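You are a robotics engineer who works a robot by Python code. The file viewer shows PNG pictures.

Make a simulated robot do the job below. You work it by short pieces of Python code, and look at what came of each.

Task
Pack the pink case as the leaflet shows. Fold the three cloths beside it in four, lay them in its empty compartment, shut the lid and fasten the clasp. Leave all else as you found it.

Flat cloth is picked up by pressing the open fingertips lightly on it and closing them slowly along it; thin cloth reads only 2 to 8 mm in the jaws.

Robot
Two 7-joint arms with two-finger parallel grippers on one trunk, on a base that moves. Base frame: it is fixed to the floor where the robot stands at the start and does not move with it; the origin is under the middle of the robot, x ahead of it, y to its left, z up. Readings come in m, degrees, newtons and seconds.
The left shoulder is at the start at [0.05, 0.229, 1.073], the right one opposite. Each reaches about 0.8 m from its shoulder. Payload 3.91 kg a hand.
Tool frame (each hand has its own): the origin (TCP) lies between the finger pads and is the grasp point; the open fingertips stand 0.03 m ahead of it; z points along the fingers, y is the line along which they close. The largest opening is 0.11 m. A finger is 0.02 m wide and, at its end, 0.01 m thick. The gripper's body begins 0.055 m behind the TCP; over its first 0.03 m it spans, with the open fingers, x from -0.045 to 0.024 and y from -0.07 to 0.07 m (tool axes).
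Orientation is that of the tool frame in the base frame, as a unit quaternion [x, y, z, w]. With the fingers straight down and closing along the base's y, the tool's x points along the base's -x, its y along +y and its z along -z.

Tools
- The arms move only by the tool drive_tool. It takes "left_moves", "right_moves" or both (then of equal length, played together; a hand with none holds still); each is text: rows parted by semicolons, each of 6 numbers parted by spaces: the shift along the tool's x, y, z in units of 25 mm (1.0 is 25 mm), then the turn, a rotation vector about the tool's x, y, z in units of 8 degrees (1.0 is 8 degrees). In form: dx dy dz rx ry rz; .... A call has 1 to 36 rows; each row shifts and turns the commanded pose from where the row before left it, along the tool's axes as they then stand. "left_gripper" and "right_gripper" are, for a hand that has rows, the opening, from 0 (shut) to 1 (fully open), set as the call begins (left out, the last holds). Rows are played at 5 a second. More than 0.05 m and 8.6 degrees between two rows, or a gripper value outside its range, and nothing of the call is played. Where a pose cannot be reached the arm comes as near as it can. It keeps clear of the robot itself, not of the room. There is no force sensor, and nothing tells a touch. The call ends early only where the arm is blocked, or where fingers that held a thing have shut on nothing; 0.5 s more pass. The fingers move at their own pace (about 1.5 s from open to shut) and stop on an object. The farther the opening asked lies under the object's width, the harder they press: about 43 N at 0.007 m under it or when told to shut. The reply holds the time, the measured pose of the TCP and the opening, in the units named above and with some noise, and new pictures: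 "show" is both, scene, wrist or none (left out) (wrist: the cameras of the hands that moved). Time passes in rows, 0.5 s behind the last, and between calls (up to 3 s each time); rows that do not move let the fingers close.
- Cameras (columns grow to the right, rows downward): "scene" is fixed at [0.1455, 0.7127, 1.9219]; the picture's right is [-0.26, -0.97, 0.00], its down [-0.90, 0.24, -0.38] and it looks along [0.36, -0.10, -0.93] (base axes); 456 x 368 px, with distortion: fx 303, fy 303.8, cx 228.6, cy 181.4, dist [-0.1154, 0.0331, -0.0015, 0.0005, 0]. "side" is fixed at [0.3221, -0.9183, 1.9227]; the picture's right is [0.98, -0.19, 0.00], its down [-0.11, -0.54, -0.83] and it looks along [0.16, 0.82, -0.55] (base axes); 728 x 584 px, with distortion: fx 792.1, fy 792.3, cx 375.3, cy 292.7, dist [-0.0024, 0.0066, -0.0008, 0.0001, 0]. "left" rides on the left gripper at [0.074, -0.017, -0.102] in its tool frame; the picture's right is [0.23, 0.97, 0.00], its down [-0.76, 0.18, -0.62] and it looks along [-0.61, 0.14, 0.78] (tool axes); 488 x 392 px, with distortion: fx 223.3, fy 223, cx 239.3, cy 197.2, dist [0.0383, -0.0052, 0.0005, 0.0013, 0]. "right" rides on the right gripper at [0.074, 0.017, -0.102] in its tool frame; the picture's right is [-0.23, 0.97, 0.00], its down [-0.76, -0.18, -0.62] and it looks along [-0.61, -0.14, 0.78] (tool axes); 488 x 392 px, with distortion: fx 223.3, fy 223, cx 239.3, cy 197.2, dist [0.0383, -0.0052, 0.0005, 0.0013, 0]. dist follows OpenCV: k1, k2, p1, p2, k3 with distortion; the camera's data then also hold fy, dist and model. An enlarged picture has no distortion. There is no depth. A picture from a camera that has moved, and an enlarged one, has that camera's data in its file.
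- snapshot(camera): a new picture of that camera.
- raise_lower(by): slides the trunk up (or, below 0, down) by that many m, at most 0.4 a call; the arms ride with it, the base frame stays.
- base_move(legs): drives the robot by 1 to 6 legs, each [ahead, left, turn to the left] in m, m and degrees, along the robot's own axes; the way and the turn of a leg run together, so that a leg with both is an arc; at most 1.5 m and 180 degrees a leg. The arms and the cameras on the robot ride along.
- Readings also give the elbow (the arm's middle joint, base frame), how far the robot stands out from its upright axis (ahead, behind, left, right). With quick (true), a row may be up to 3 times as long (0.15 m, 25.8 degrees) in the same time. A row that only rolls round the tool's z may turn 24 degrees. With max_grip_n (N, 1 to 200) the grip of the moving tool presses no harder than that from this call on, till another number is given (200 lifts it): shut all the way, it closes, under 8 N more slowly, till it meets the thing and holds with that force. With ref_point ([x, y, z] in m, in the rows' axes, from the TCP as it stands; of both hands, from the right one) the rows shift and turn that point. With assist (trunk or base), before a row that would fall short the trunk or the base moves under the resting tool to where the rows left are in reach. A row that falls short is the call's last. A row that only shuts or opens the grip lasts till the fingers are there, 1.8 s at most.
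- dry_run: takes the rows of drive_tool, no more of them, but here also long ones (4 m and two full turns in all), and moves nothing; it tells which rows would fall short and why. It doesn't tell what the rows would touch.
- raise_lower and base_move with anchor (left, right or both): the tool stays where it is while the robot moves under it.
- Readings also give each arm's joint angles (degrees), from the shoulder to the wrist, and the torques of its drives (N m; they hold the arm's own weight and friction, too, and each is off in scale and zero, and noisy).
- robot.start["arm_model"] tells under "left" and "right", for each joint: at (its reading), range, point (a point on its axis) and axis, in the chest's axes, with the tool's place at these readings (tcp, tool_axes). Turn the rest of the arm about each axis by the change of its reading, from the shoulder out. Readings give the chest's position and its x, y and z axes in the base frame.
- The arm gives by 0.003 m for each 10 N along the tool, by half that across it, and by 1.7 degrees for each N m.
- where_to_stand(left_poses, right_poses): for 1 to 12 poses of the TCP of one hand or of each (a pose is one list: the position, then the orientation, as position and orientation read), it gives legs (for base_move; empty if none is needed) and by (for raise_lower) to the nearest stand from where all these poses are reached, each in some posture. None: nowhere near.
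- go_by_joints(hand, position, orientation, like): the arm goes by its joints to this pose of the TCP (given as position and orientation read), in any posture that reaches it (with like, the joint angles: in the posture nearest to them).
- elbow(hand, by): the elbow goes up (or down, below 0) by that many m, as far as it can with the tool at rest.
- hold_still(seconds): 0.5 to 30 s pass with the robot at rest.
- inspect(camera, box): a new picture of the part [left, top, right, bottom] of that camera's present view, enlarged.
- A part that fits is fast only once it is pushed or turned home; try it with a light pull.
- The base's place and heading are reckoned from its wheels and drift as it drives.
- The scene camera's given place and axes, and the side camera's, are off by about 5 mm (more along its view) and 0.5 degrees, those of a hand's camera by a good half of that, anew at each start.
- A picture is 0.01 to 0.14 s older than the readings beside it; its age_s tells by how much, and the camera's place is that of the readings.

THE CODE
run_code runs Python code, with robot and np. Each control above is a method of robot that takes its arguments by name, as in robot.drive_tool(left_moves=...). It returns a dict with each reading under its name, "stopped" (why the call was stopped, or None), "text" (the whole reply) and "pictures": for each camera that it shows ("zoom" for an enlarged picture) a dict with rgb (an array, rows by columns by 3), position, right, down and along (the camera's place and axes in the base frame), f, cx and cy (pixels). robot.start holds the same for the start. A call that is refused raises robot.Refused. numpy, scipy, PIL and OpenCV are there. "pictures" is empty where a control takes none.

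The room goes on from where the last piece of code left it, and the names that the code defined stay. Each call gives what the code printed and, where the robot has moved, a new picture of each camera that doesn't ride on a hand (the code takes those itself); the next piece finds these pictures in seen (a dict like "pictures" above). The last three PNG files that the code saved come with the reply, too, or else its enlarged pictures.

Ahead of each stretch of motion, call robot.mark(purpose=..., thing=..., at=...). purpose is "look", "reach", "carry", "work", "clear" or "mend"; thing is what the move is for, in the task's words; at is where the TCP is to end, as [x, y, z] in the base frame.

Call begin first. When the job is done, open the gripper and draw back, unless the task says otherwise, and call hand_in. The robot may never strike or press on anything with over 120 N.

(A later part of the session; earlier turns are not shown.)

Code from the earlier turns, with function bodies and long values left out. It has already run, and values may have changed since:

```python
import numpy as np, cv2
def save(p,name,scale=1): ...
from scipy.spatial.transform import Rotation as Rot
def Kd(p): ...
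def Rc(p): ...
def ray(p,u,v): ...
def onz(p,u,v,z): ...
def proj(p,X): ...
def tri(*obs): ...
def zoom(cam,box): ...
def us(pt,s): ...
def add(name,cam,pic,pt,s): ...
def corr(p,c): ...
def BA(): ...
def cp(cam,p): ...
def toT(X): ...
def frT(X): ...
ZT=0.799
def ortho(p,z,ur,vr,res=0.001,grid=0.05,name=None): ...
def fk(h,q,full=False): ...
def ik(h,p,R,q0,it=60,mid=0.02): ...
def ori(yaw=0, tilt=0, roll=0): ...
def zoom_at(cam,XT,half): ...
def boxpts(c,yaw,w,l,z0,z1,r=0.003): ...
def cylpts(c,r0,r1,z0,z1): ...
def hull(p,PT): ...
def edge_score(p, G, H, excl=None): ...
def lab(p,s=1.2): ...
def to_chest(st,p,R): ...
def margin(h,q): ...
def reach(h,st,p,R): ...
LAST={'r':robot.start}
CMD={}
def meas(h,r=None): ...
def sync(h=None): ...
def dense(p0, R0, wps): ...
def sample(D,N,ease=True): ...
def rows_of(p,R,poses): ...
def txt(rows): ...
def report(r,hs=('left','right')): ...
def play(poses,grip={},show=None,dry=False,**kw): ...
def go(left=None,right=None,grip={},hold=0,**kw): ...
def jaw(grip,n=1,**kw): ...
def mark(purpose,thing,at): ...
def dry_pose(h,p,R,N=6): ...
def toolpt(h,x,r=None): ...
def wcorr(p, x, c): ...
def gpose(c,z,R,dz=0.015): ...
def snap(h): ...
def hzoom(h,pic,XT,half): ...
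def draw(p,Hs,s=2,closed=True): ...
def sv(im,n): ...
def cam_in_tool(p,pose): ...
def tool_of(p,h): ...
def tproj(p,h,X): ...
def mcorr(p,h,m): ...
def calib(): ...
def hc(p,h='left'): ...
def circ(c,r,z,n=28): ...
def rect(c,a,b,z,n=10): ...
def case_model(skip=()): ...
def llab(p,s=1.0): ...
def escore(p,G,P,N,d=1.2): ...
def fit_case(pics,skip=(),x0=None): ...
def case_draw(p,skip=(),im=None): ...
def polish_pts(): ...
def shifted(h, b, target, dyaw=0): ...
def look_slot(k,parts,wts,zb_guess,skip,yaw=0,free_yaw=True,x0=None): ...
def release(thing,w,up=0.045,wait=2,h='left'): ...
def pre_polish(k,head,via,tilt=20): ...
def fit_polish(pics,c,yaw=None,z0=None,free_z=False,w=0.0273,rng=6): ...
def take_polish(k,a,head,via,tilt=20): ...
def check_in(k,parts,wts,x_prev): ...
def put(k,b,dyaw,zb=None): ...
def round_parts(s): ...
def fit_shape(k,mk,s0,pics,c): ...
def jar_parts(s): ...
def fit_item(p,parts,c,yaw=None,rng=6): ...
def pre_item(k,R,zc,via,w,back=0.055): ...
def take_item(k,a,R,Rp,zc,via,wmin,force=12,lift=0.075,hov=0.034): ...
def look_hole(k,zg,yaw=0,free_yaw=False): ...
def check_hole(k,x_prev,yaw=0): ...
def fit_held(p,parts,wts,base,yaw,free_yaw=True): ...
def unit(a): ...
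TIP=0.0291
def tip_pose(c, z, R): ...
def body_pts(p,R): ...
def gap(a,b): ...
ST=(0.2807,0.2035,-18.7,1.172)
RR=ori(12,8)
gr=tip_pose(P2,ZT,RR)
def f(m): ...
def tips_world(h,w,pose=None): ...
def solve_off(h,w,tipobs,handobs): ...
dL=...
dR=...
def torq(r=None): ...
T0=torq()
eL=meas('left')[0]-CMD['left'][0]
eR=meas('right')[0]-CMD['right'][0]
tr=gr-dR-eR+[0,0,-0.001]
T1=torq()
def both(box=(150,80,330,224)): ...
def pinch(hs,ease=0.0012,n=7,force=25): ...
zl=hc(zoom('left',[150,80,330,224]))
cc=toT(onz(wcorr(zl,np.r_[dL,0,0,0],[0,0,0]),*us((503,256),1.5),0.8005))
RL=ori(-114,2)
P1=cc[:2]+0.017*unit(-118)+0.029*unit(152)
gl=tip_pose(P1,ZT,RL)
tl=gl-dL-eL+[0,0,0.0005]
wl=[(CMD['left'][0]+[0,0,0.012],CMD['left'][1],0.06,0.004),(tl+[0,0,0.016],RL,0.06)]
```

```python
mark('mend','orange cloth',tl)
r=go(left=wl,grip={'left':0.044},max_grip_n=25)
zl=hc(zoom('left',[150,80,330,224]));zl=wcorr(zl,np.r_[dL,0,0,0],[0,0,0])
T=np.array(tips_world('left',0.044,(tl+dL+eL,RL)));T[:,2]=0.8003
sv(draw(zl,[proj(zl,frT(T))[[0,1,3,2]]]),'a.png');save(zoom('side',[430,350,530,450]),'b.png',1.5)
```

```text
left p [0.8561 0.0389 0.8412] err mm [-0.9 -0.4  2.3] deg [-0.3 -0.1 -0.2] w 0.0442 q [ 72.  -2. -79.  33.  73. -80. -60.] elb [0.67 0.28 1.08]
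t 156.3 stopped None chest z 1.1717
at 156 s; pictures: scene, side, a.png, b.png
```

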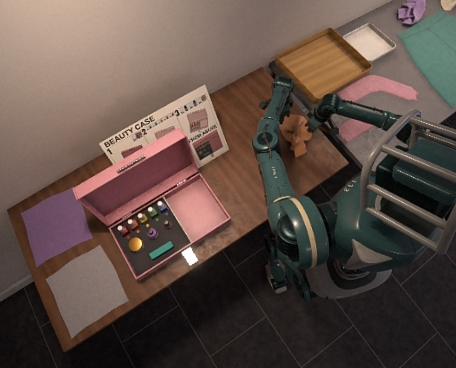

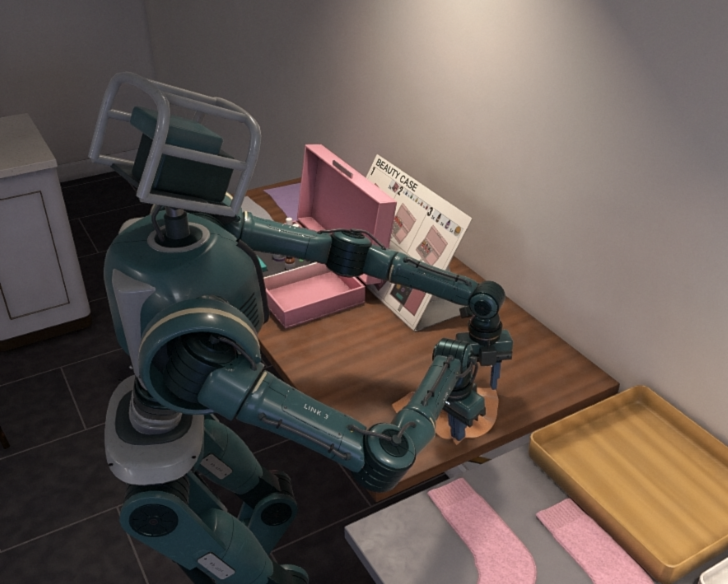

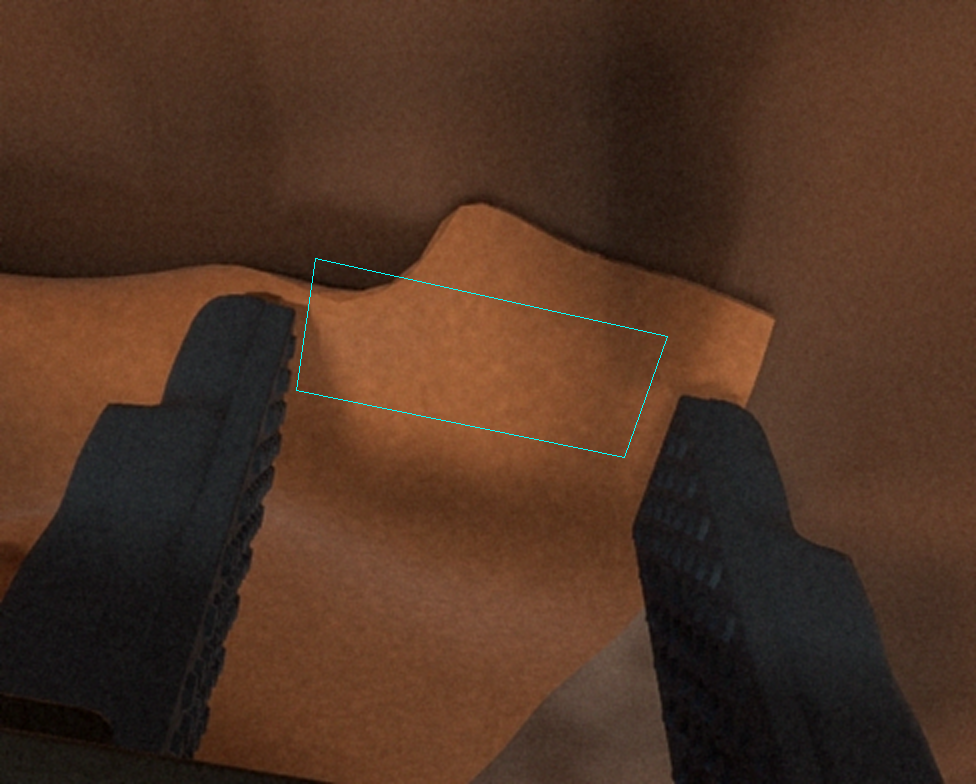

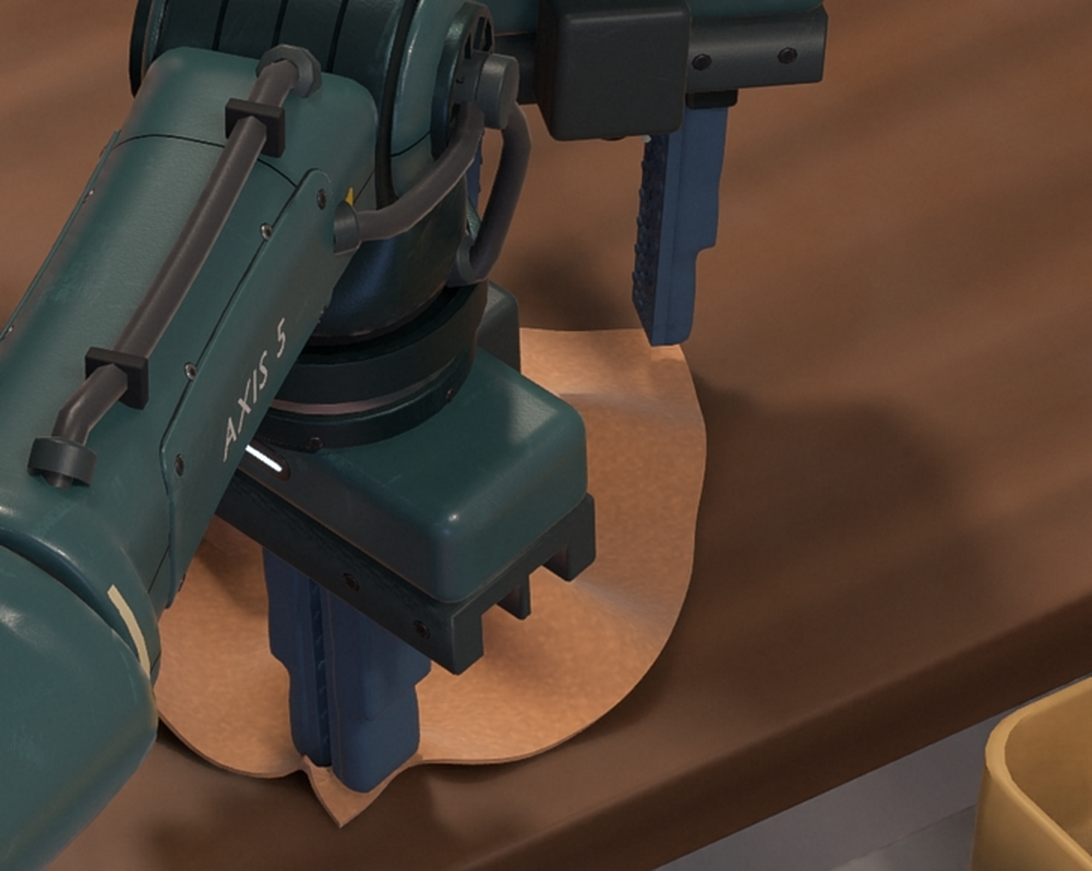

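```python
tl=tl+np.r_[0.0015*unit(-24),-0.001]
r=go(left=[(tl,RL,0.03)])
r=play({'left':[CMD['left']]*8},{'left':0},max_grip_n=7.5)
both();save(zoom('side',[430,350,530,450]),'b.png',1.5)
```

```text
left p [0.8564 0.0388 0.8267] err mm [-1.9  0.1  4.8] deg [-0.2 -0.1 -0.2] w 0.0444 q [ 71.  -5. -79.  28.  72. -78. -63.] elb [0.66 0.27 1.08]
t 157.2 stopped None chest z 1.1719
left p [0.8565 0.0383 0.8266] err mm [-1.9 -0.3  4.7] deg [-0.1  0.2 -0. ] w 0.0115 q [ 72.  -5. -79.  27.  72. -78. -63.] elb [0.66 0.26 1.08]
t 161.3 stopped None chest z 1.1718
at 161 s; pictures: scene, side, a.png, b.png
```

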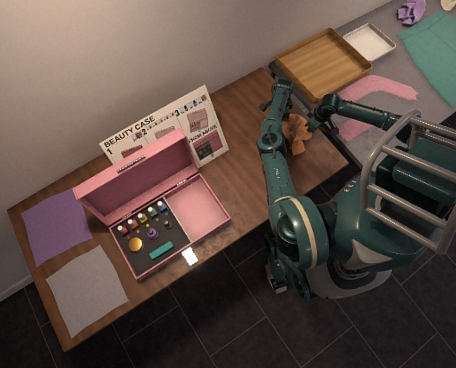

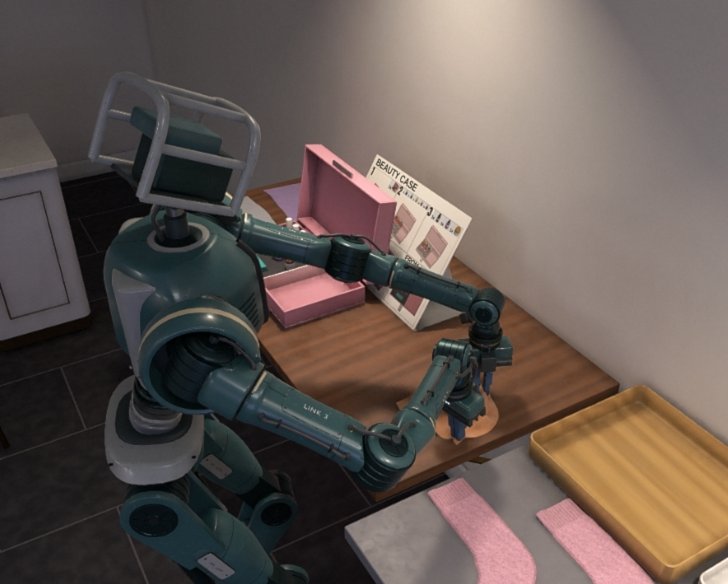

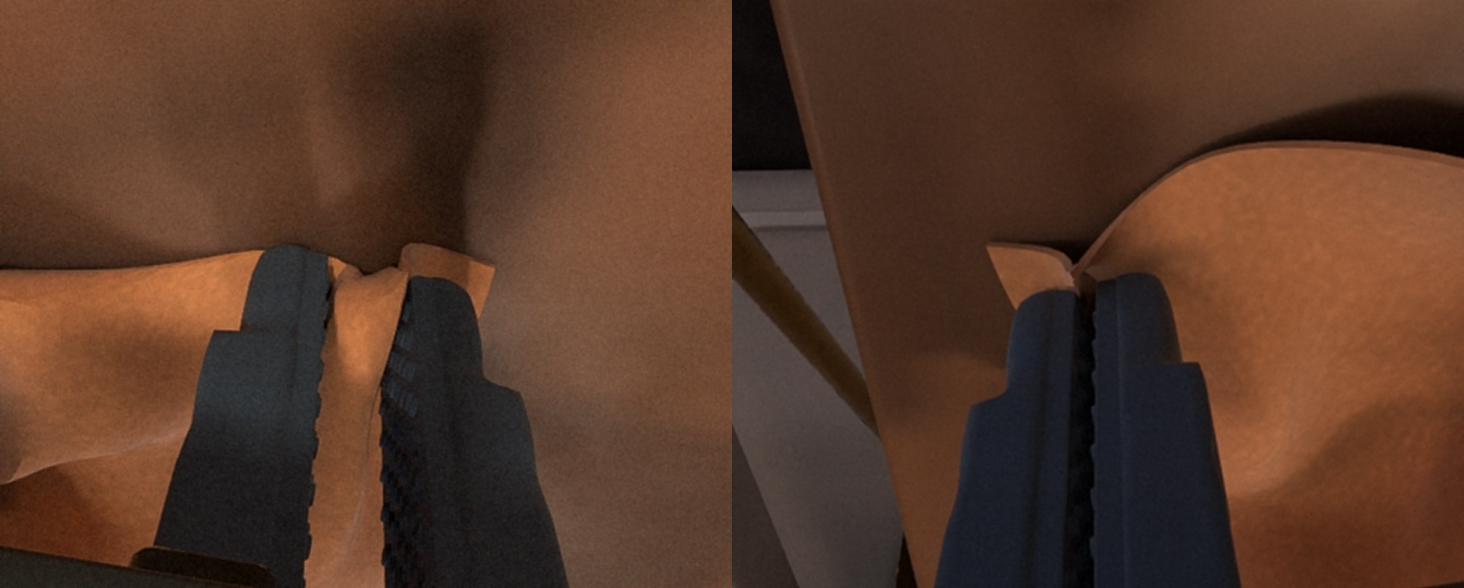

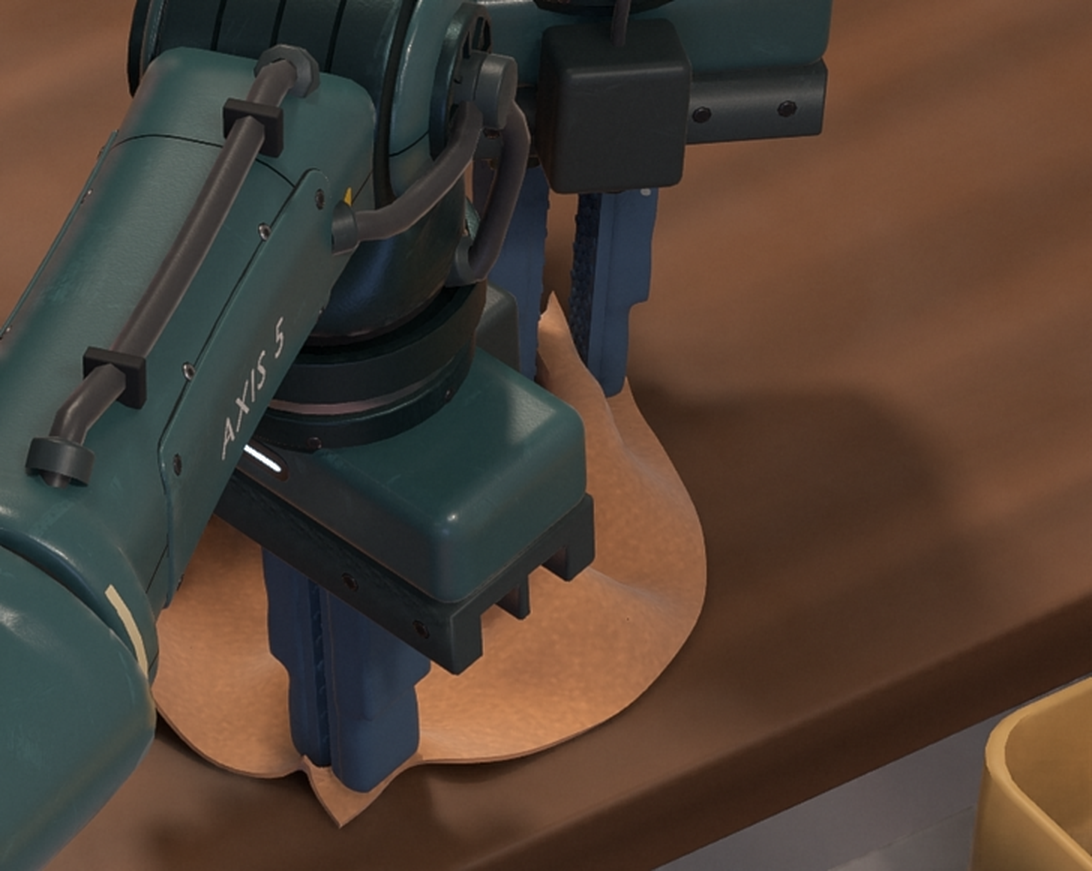

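```python
def pair(c,phi,d,z,tilt=0,roll=0,offL=(0,0,0),offR=(0,0,0),dl=0,dr=0):
    # both hands on an edge across direction phi; roll>0: the fingers point along phi; z: fingertip height
    out=[]
    e=np.r_[unit(phi+90),0]
    for s,off,dd in((1,offL,dl),(-1,offR,dr)):
        R=Rot.from_rotvec(-e*np.radians(roll)).as_matrix()@ori(phi-s*90+dd,tilt)
        out.append((np.array([c[0],c[1],z])+s*d*e-TIP*R[:,2]-np.array(off),R))
    return out
def gopair(keys,**kw):
    # keys: (left pose, right pose, speed, blend); both hands share one time line
    W=[[(k[i][0],k[i][1],k[2],k[3] if len(k)>3 else 0) for k in keys] for i in(0,1)]
    D=[dense(*CMD[h],w) for h,w in zip(('left','right'),W)]
    s=np.linspace(0,len(keys),400);Ts=[np.interp(s,np.maximum.accumulate(d[1]+1e-9*np.arange(len(d[1]))),d[3]) for d in D]
    T=np.r_[0,np.cumsum(np.maximum(np.diff(Ts[0]),np.diff(Ts[1])))];N=max(1,int(np.ceil(T[-1]/0.2)));N+=N>=4
    w=np.ones(N)
    if N>=4: w[0]=0.6;w[-1]=0.5
    ss=np.interp(np.cumsum(w)/w.sum()*T[-1],T,s);P={}
    for h,d in zip(('left','right'),D):
        par=np.maximum.accumulate(d[1]+1e-9*np.arange(len(d[1])))
        P[h]=[(np.array([np.interp(x,par,d[0][:,k]) for k in range(3)]),d[2](min(x,len(keys))).as_matrix()) for x in ss]
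    hold=kw.pop('hold',0);wait=kw.pop('wait',0)
    return play({h:[CMD[h]]*wait+P[h]+[P[h][-1]]*hold for h in P},**kw)
OL=np.array([0,0.001,0.003]);OR=np.array([-0.0024,-0.0057,-0.001])
r=jaw({'left':0},max_grip_n=25)
k0=[(CMD[h][0]+[0,0,0.03],CMD[h][1]) for h in('left','right')]
keys=[(*k0,0.08,0.015),(*pair((0.79,0.04),-38,0.085,0.93,10,offL=OL,offR=OR),0.15,0.05),(*pair((0.775,0.125),-12,0.098,1.045,20,offL=OL,offR=OR),0.15)]
r=gopair(keys,dry=True)
if 'every row' in r['text']:
    mark('work','orange cloth',keys[-1][0][0])
    r=gopair(keys)
    save(zoom('side',[330,220,560,440]),'b.png',1.5);save(zoom('scene',[210,60,350,190]),'c.png',2);both((0,0,488,392))
```

```text
left p [0.8568 0.0382 0.8266] err mm [-1.6 -0.4  4.7] deg [-0.3  0.  -0.1] w 0.0039 q [ 71.  -5. -79.  28.  72. -78. -63.] elb [0.66 0.26 1.08]
t 162.2 stopped None chest z 1.1718
15 every row is in reach
left p [0.7957 0.229  1.0715] err mm [-1.8 -0.6  2.2] deg [-0.1  0.  -0.3] w 0.0028 q [ 79.  49. -61.  98.  97. -95. -33.] elb [0.68 0.54 1.14]
right p [0.7552 0.0268 1.0742] err mm [0.2 1.7 0.9] deg [ 0.3 -0.1  0.4] w 0.0016 q [ 82.  17. -62.  79.  89. -97. -36.] elb [ 0.51 -0.2   1.14]
t 165.9 stopped None chest z 1.1731
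at 167 s; pictures: scene, side, b.png, c.png, a.png
```

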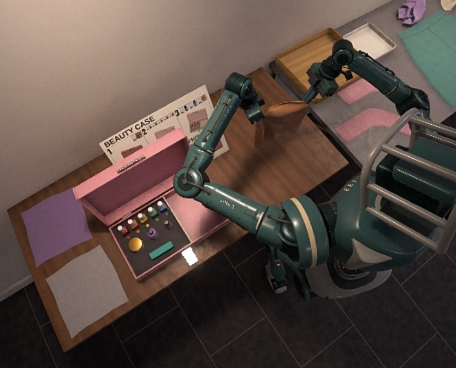

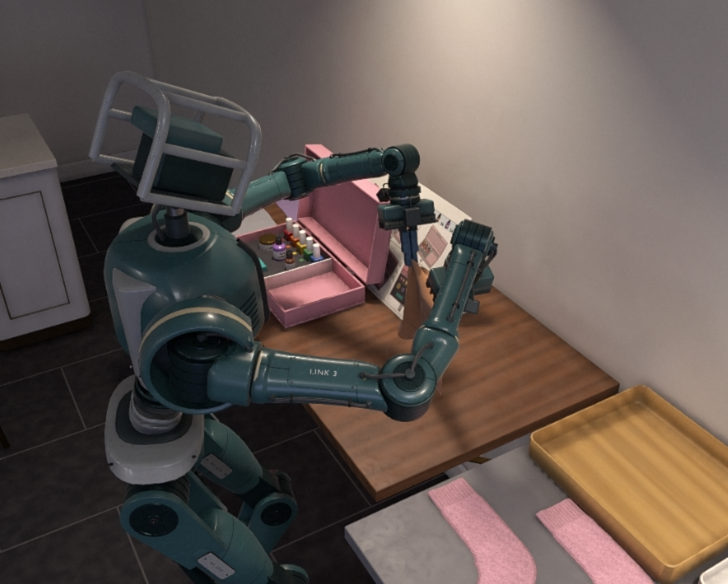

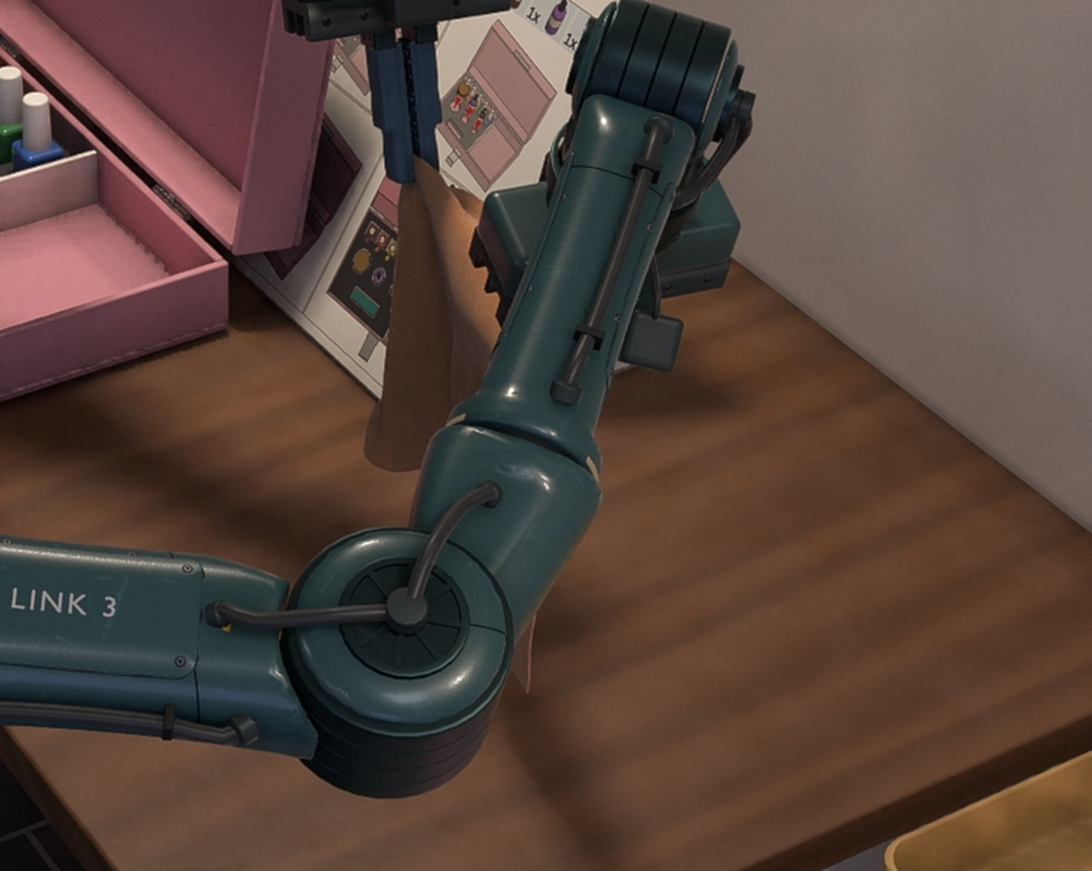

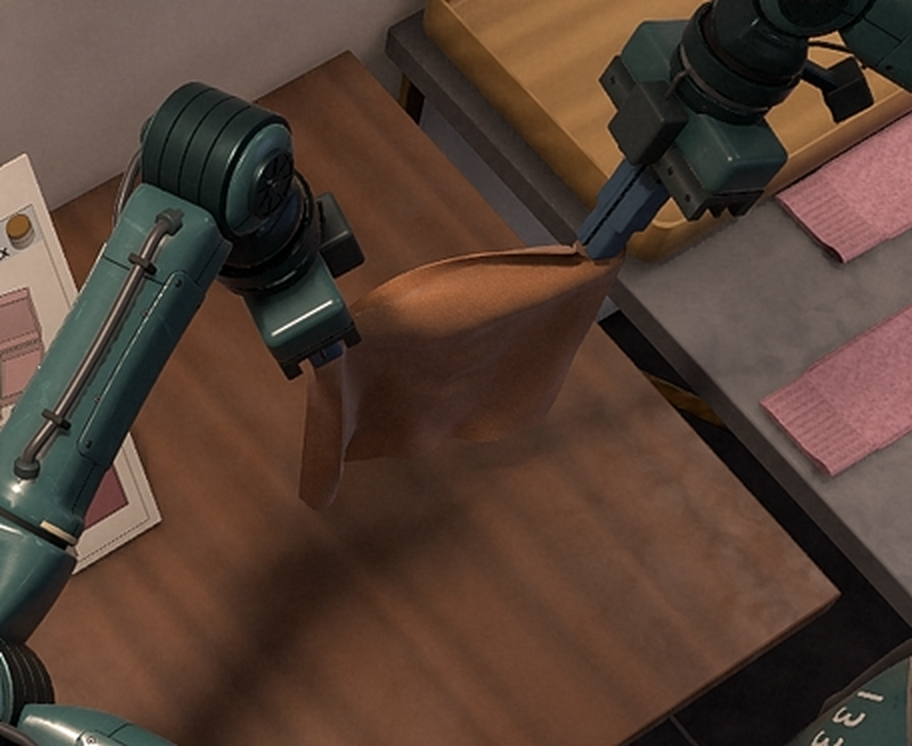

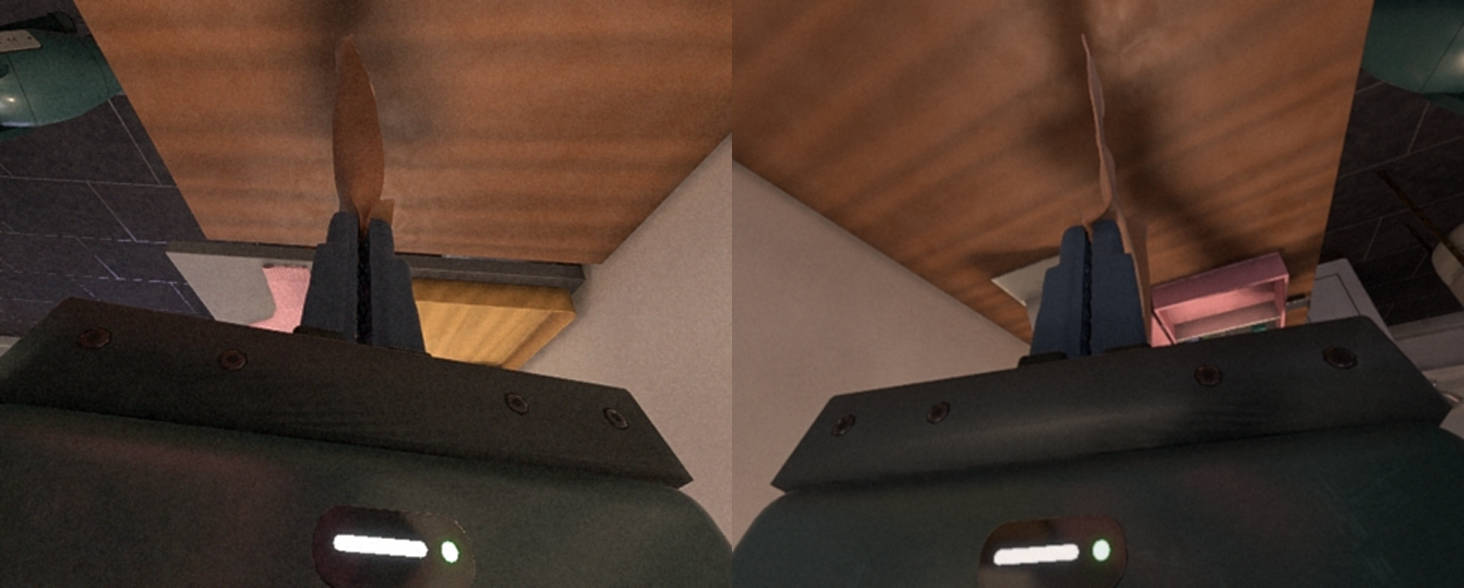

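```python
zA=cp('scene',zoom('scene',[245,90,325,155]));save(zA,'a.png',2)
zB=hc(zoom('left',[150,10,330,170]));zC=hc(zoom('right',[150,10,330,170]),'right')
sv(np.hstack([cv2.resize(z['rgb'],None,fx=1.6,fy=1.6,interpolation=cv2.INTER_CUBIC) for z in(zB,zC)]),'b.png')
save(cp('side',zoom('side',[375,245,465,400])),'c.png',1.5)
```

```text
at 168 s; pictures: a.png, b.png, c.png
```

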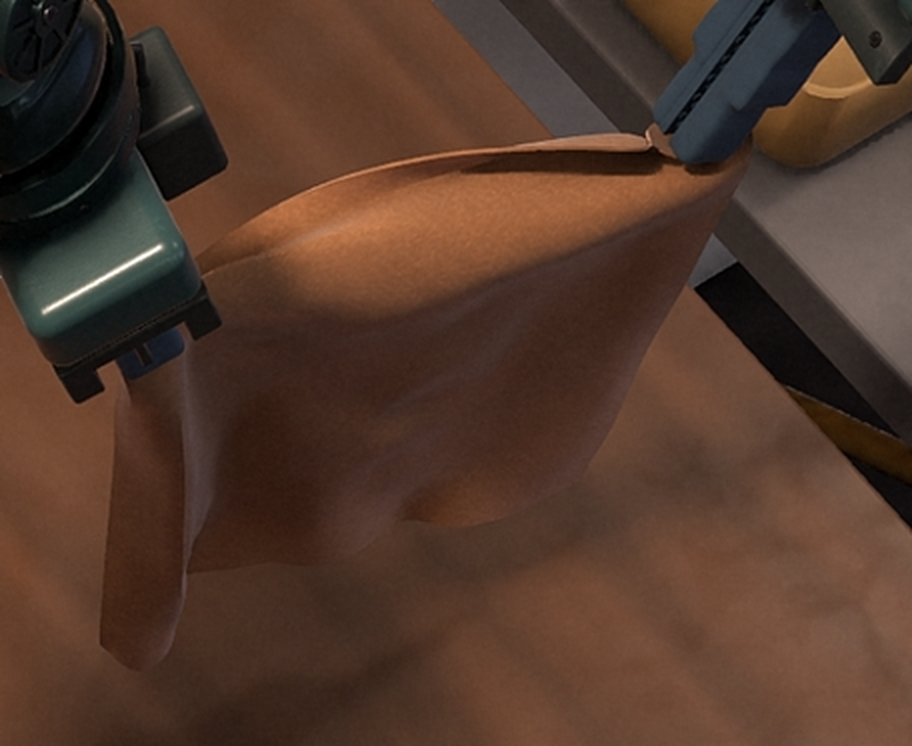

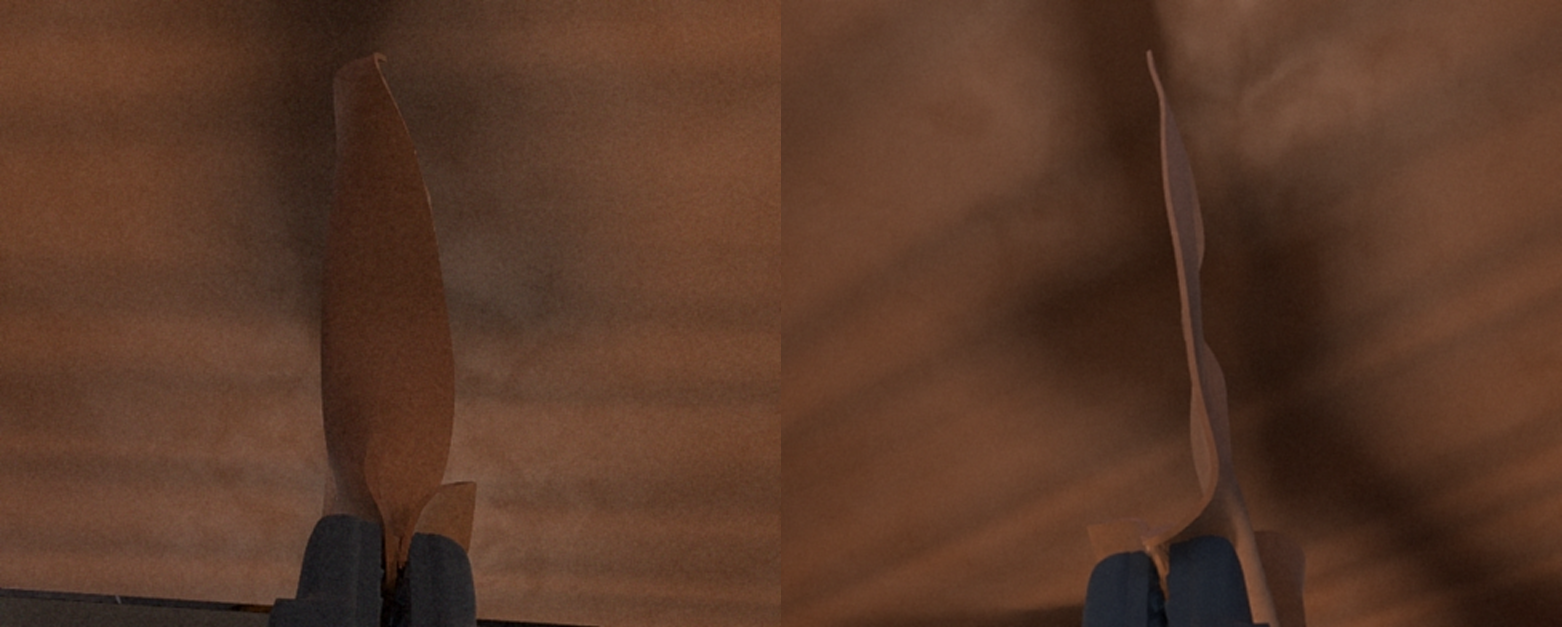

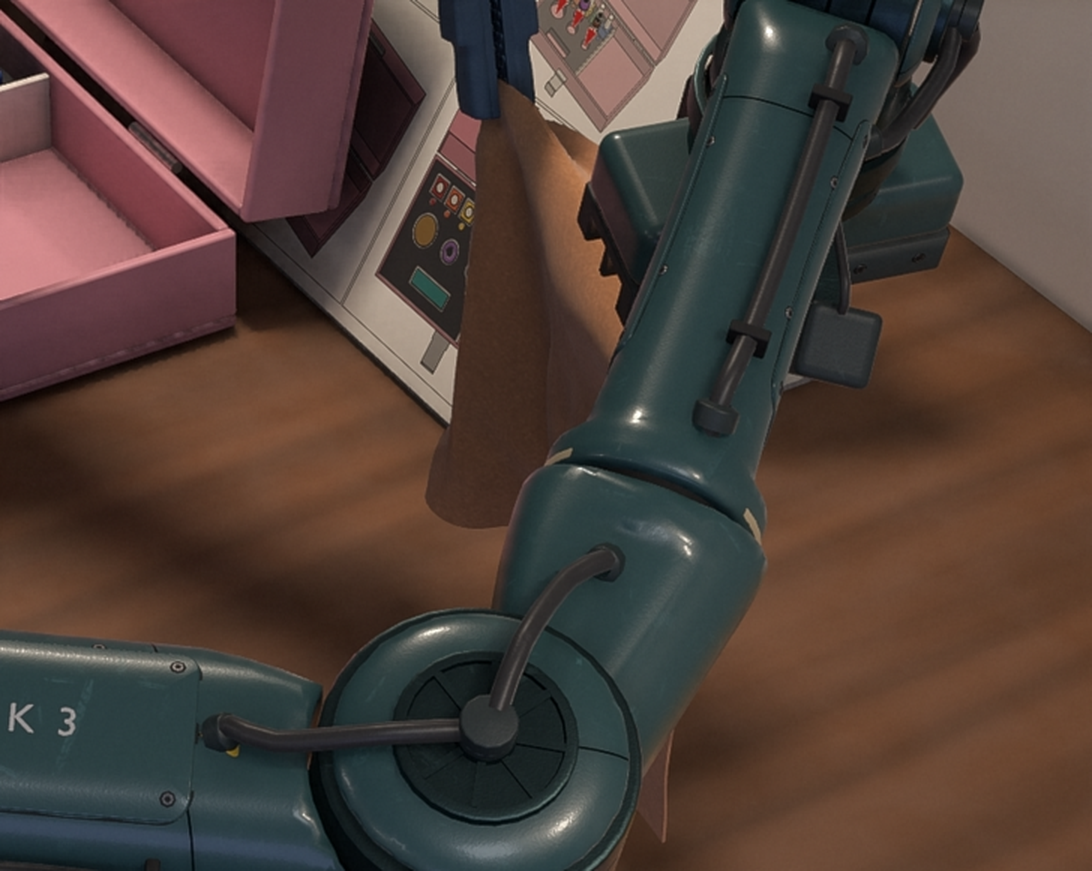

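```python
zD=cp('side',zoom('side',[375,245,465,400]))
print(toT(tri((wcorr(zC,np.r_[OR,0,0,0],[0,0,0]),*us((368,50),1.6)),(zD,*us((664,841),1.5)))[0]))
print(toT(tri((wcorr(zB,np.r_[OL,0,0,0],[0,0,0]),*us((378,54),1.6)),(zA,*us((100,643),2)))[0]))
def pair2(c,phi,d,zl,zr,tl,tr,roll=0,dl=0,dr=0,fl=0,fr=0):
    L=pair(np.array(c)+fl*unit(phi),phi,d,zl,tl,roll,OL,OR,dl,dr)[0];R=pair(np.array(c)+fr*unit(phi),phi,d,zr,tr,roll,OL,OR,dl,dr)[1];return L,R
keys=[(*pair2((0.785,0.125),-12,0.104,1.03,1.055,-8,14),0.08)]
print(gap(*keys[0][:2]))
r=gopair(keys,dry=True)
if 'every row' in r['text']:
    r=gopair(keys,hold=1)
    zA=cp('scene',zoom('scene',[240,85,325,160]));save(zA,'a.png',2)
    zB=hc(zoom('left',[120,10,360,200]));zC=hc(zoom('right',[120,10,360,200]),'right')
    sv(np.hstack([cv2.resize(z['rgb'],None,fx=1.6,fy=1.6,interpolation=cv2.INTER_CUBIC) for z in(zB,zC)]),'b.png')
    save(cp('side',zoom('side',[375,245,465,400])),'c.png',1.5)
```

```text
[0.7463 0.0327 0.8503]
[0.7774 0.2327 0.883 ]
0.11415114412594451
5 every row is in reach
left p [0.804  0.2205 1.0581] err mm [-1.8 -1.3  2.3] deg [-0.6 -0.1 -0.2] w 0.0028 q [  94.   36.  -83.   92.   90. -106.  -28.] elb [0.7  0.48 1.19]
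right p [0.7644 0.025  1.0846] err mm [0.1 3.  0.4] deg [ 0.6 -0.   0.5] w 0.0016 q [  86.   13.  -65.   74.   89. -101.  -37.] elb [ 0.52 -0.18  1.16]
t 169.5 stopped None chest z 1.1705
at 170 s; pictures: scene, side, a.png, b.png, c.png
```

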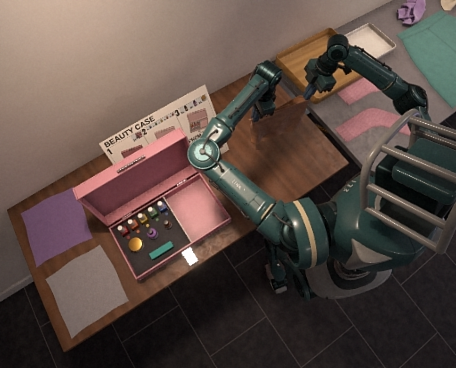

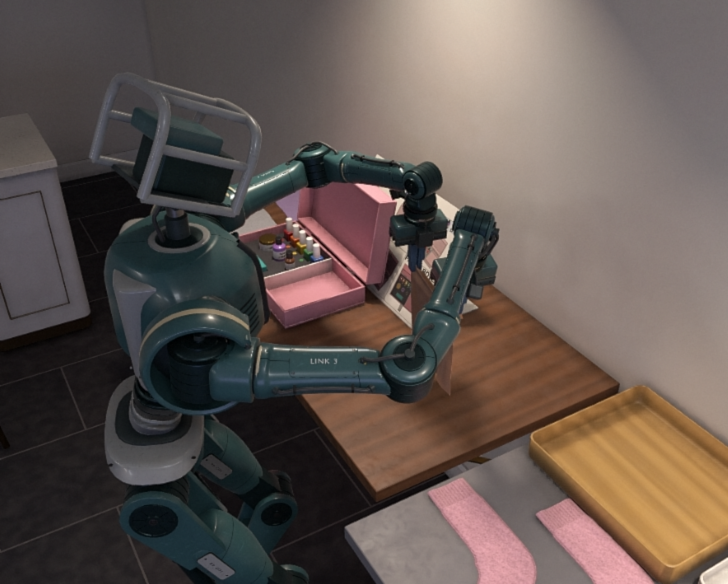

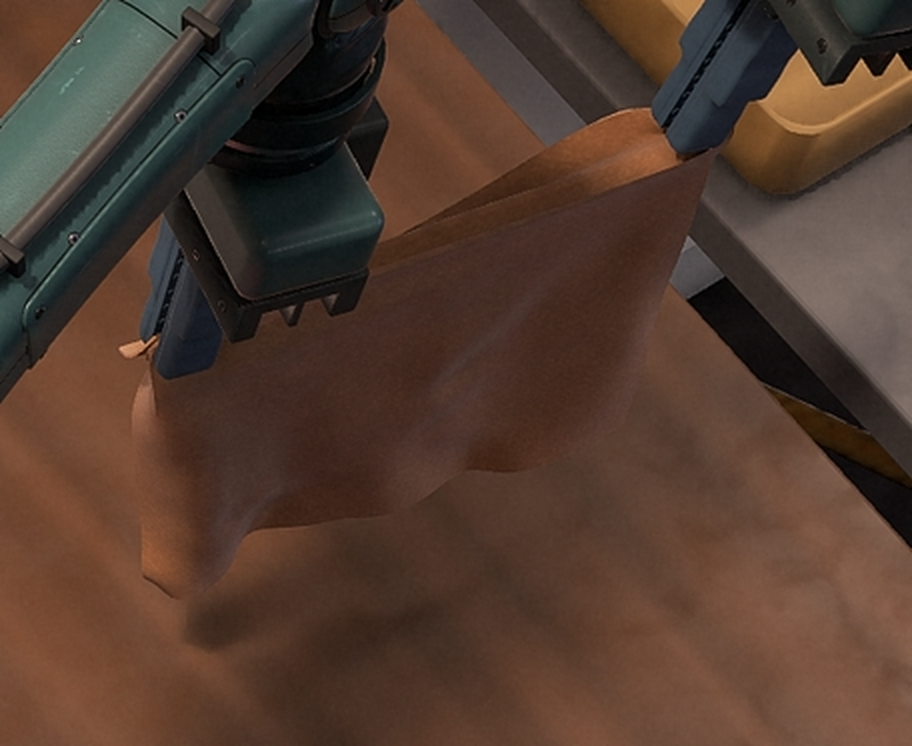

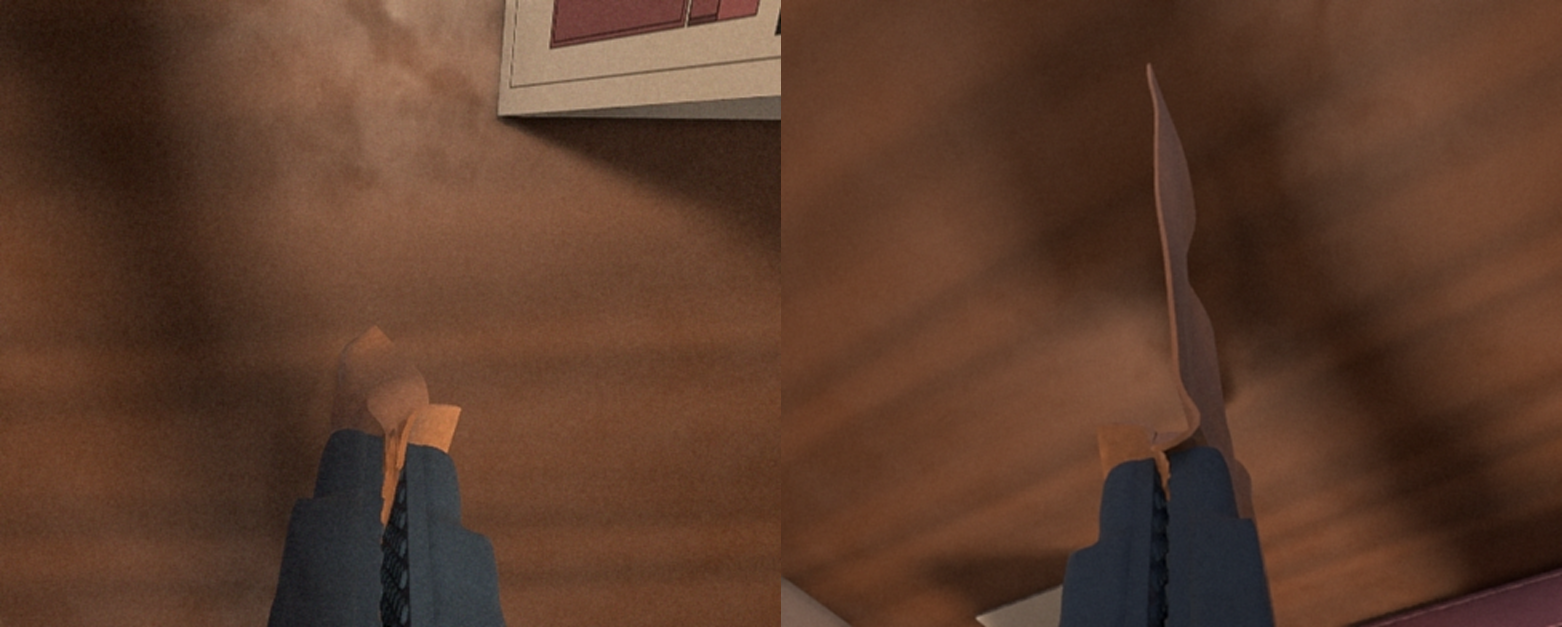

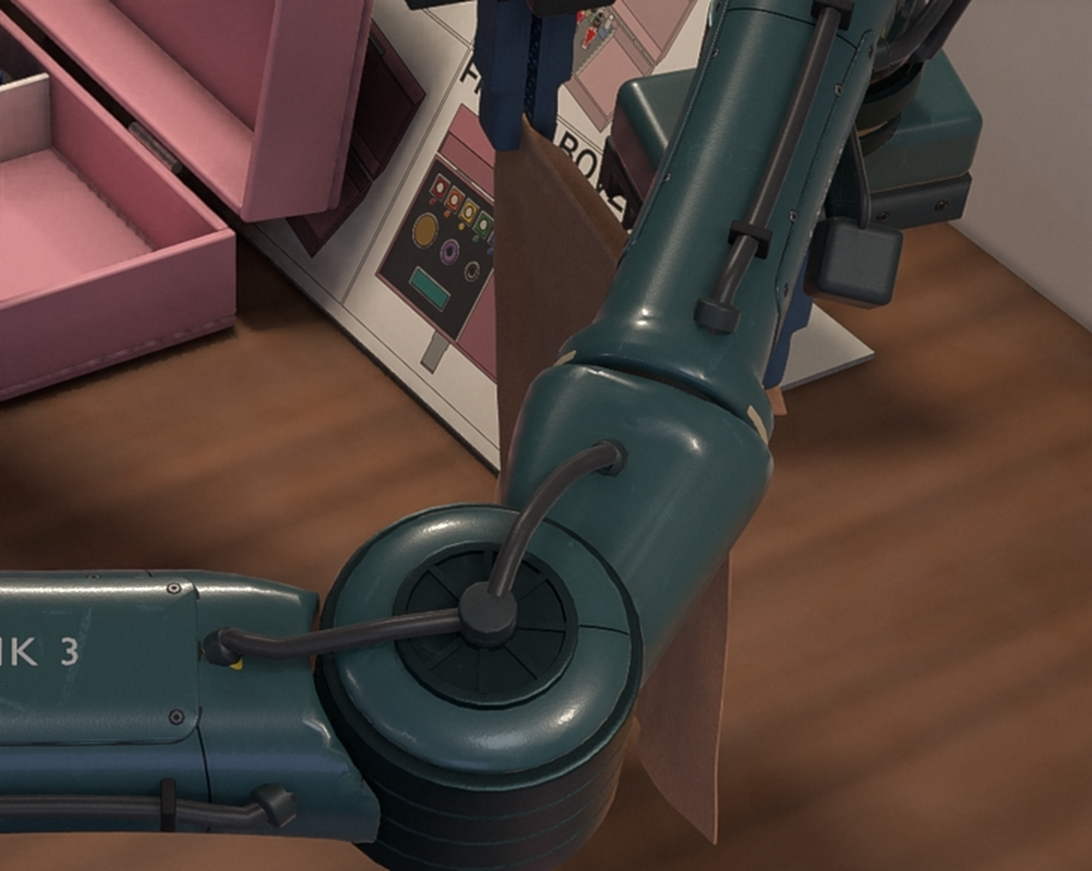

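```python
C0=np.array([0.785,0.125]);ph=-12
def kf(f,zl,zr,tl=-6,tr=12,d=0.101,**k): return pair2(C0+f*unit(ph),ph,d,zl,zr,tl,tr,**k)
keys=[(*kf(-0.025,0.966,0.994),0.1,0.02),(*kf(-0.13,0.885,0.913),0.1,0.03),(*kf(-0.185,0.85,0.877,-3,10),0.09)]
r=gopair(keys,dry=True)
def views(sbox=(235,110,335,195)):
    global zA,zB,zC,zD
    zA=cp('scene',zoom('scene',sbox));save(zA,'a.png',2)
    zB=hc(zoom('left',[0,0,488,392]));zC=hc(zoom('right',[0,0,488,392]),'right')
    sv(np.hstack([cv2.resize(z['rgb'],None,fx=1.7,fy=1.7,interpolation=cv2.INTER_CUBIC)[:460] for z in(zB,zC)]),'b.png')
    zD=cp('side',zoom('side',[300,320,480,464]));save(zD,'c.png',1.4)
if 'every row' in r['text']:
    mark('work','orange cloth',keys[-1][0][0])
    r=gopair(keys);views()
```

```text
15 every row is in reach
left p [0.6241 0.2594 0.879 ] err mm [-0.6 -0.3  2.9] deg [-0.5  0.  -0.3] w 0.0028 q [ 74.  49. -96. 132.  70. -86.   1.] elb [0.67 0.55 1.11]
right p [0.5856 0.0668 0.9076] err mm [1.2 1.4 0.9] deg [0.4 0.1 0.4] w 0.0016 q [ 63.  28. -78. 120.  70. -90. -10.] elb [ 0.45 -0.23  1.05]
t 173.9 stopped None chest z 1.1729
at 174 s; pictures: scene, side, a.png, b.png, c.png
```

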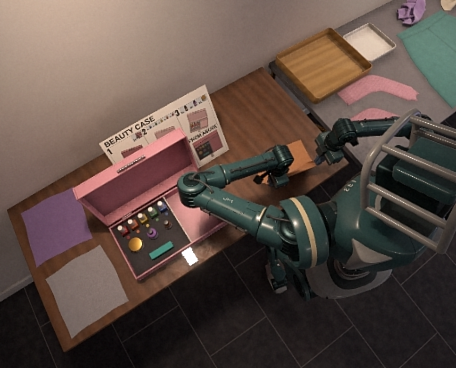

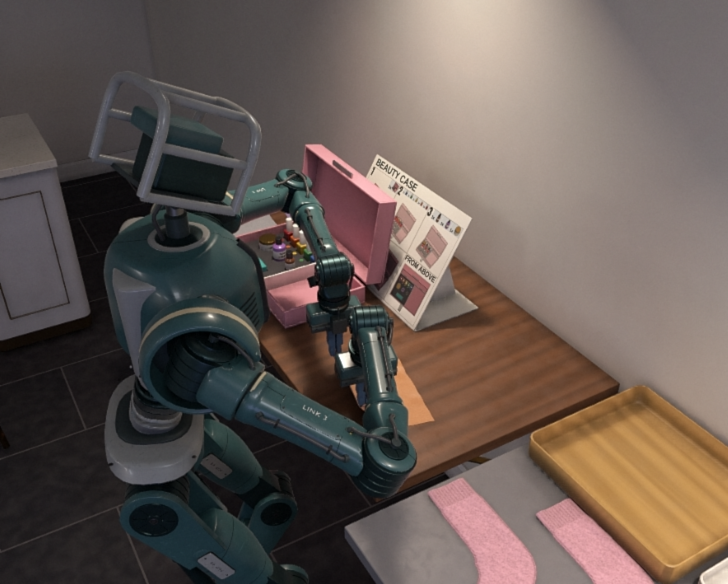

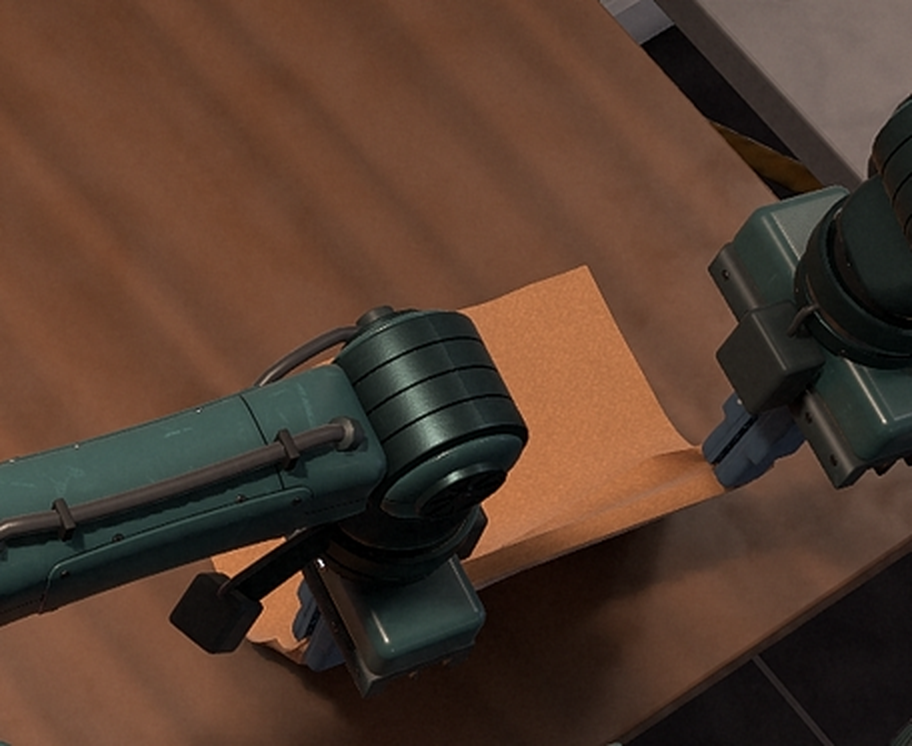

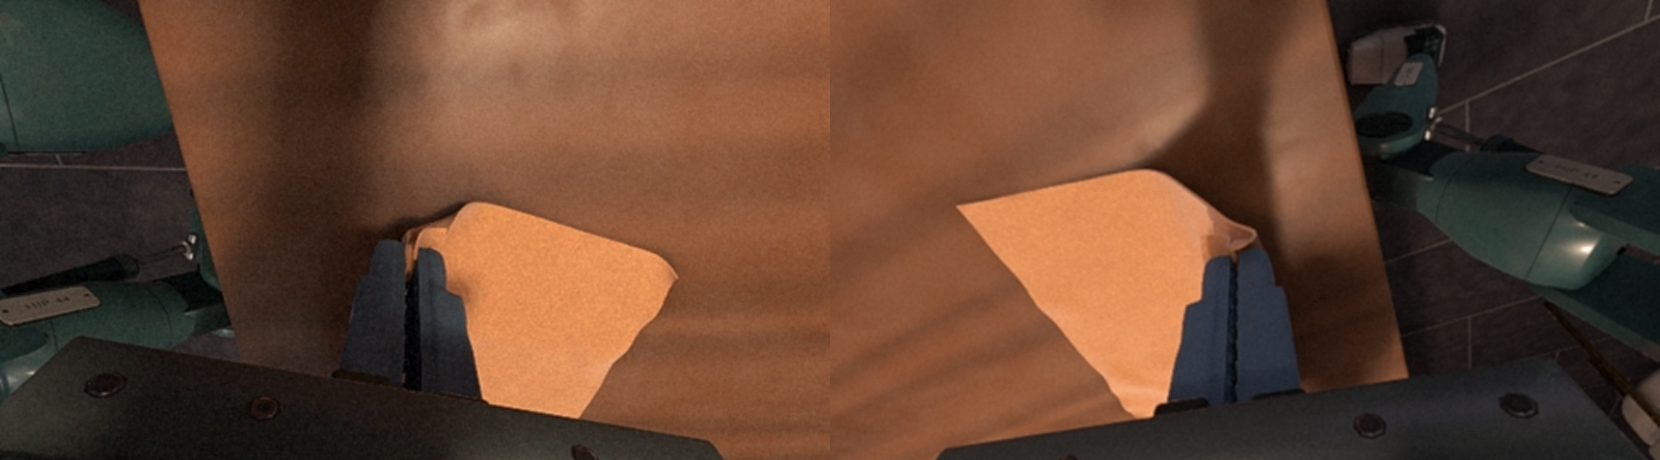

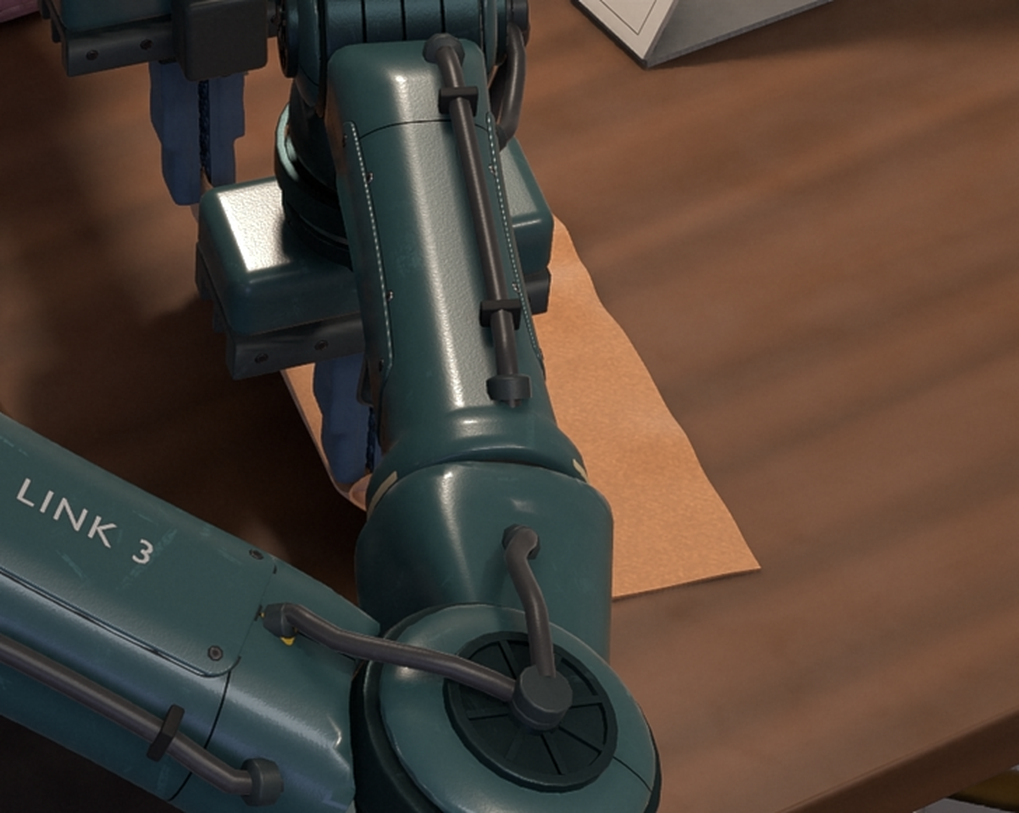

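```python
def wo(p,o): return wcorr(p,np.r_[o,0,0,0],[0,0,0])
qB=wo(zB,OL);qC=wo(zC,OR)
FLc=toT(onz(qB,*us((679,278),1.7),0.802));FRc=toT(onz(qC,*us((127,206),1.7),0.8005))
print(FLc,FRc,toT(onz(zA,*us((586,265),2),0.8005)),toT(onz(zD,*us((761,569),1.4),0.8005)),np.linalg.norm(FLc-FRc))
print(toT(onz(qB,*us((490,203),1.7),0.801)),toT(onz(qC,*us((1130-830,171),1.7),0.801)))
for h,o in(('left',OL),('right',OR)): print(toolpt(h,[0,0,TIP])+o)
ims=[ortho(p,0.8005,(0.53,0.80),(0.0,0.32),res=0.0005,grid=0.02) for p in(qB,qC)]
sv(np.hstack(ims),'a.png')
```

```text
[0.7703 0.233  0.802 ] [0.7223 0.0187 0.8005] [0.7245 0.0181 0.8005] [0.7239 0.0171 0.8005] 0.21960413430324194
[0.6634 0.2711 0.801 ] [0.6287 0.0421 0.801 ]
[0.6244 0.2617 0.8529]
[0.5842 0.0663 0.878 ]
at 174 s; pictures: a.png
```

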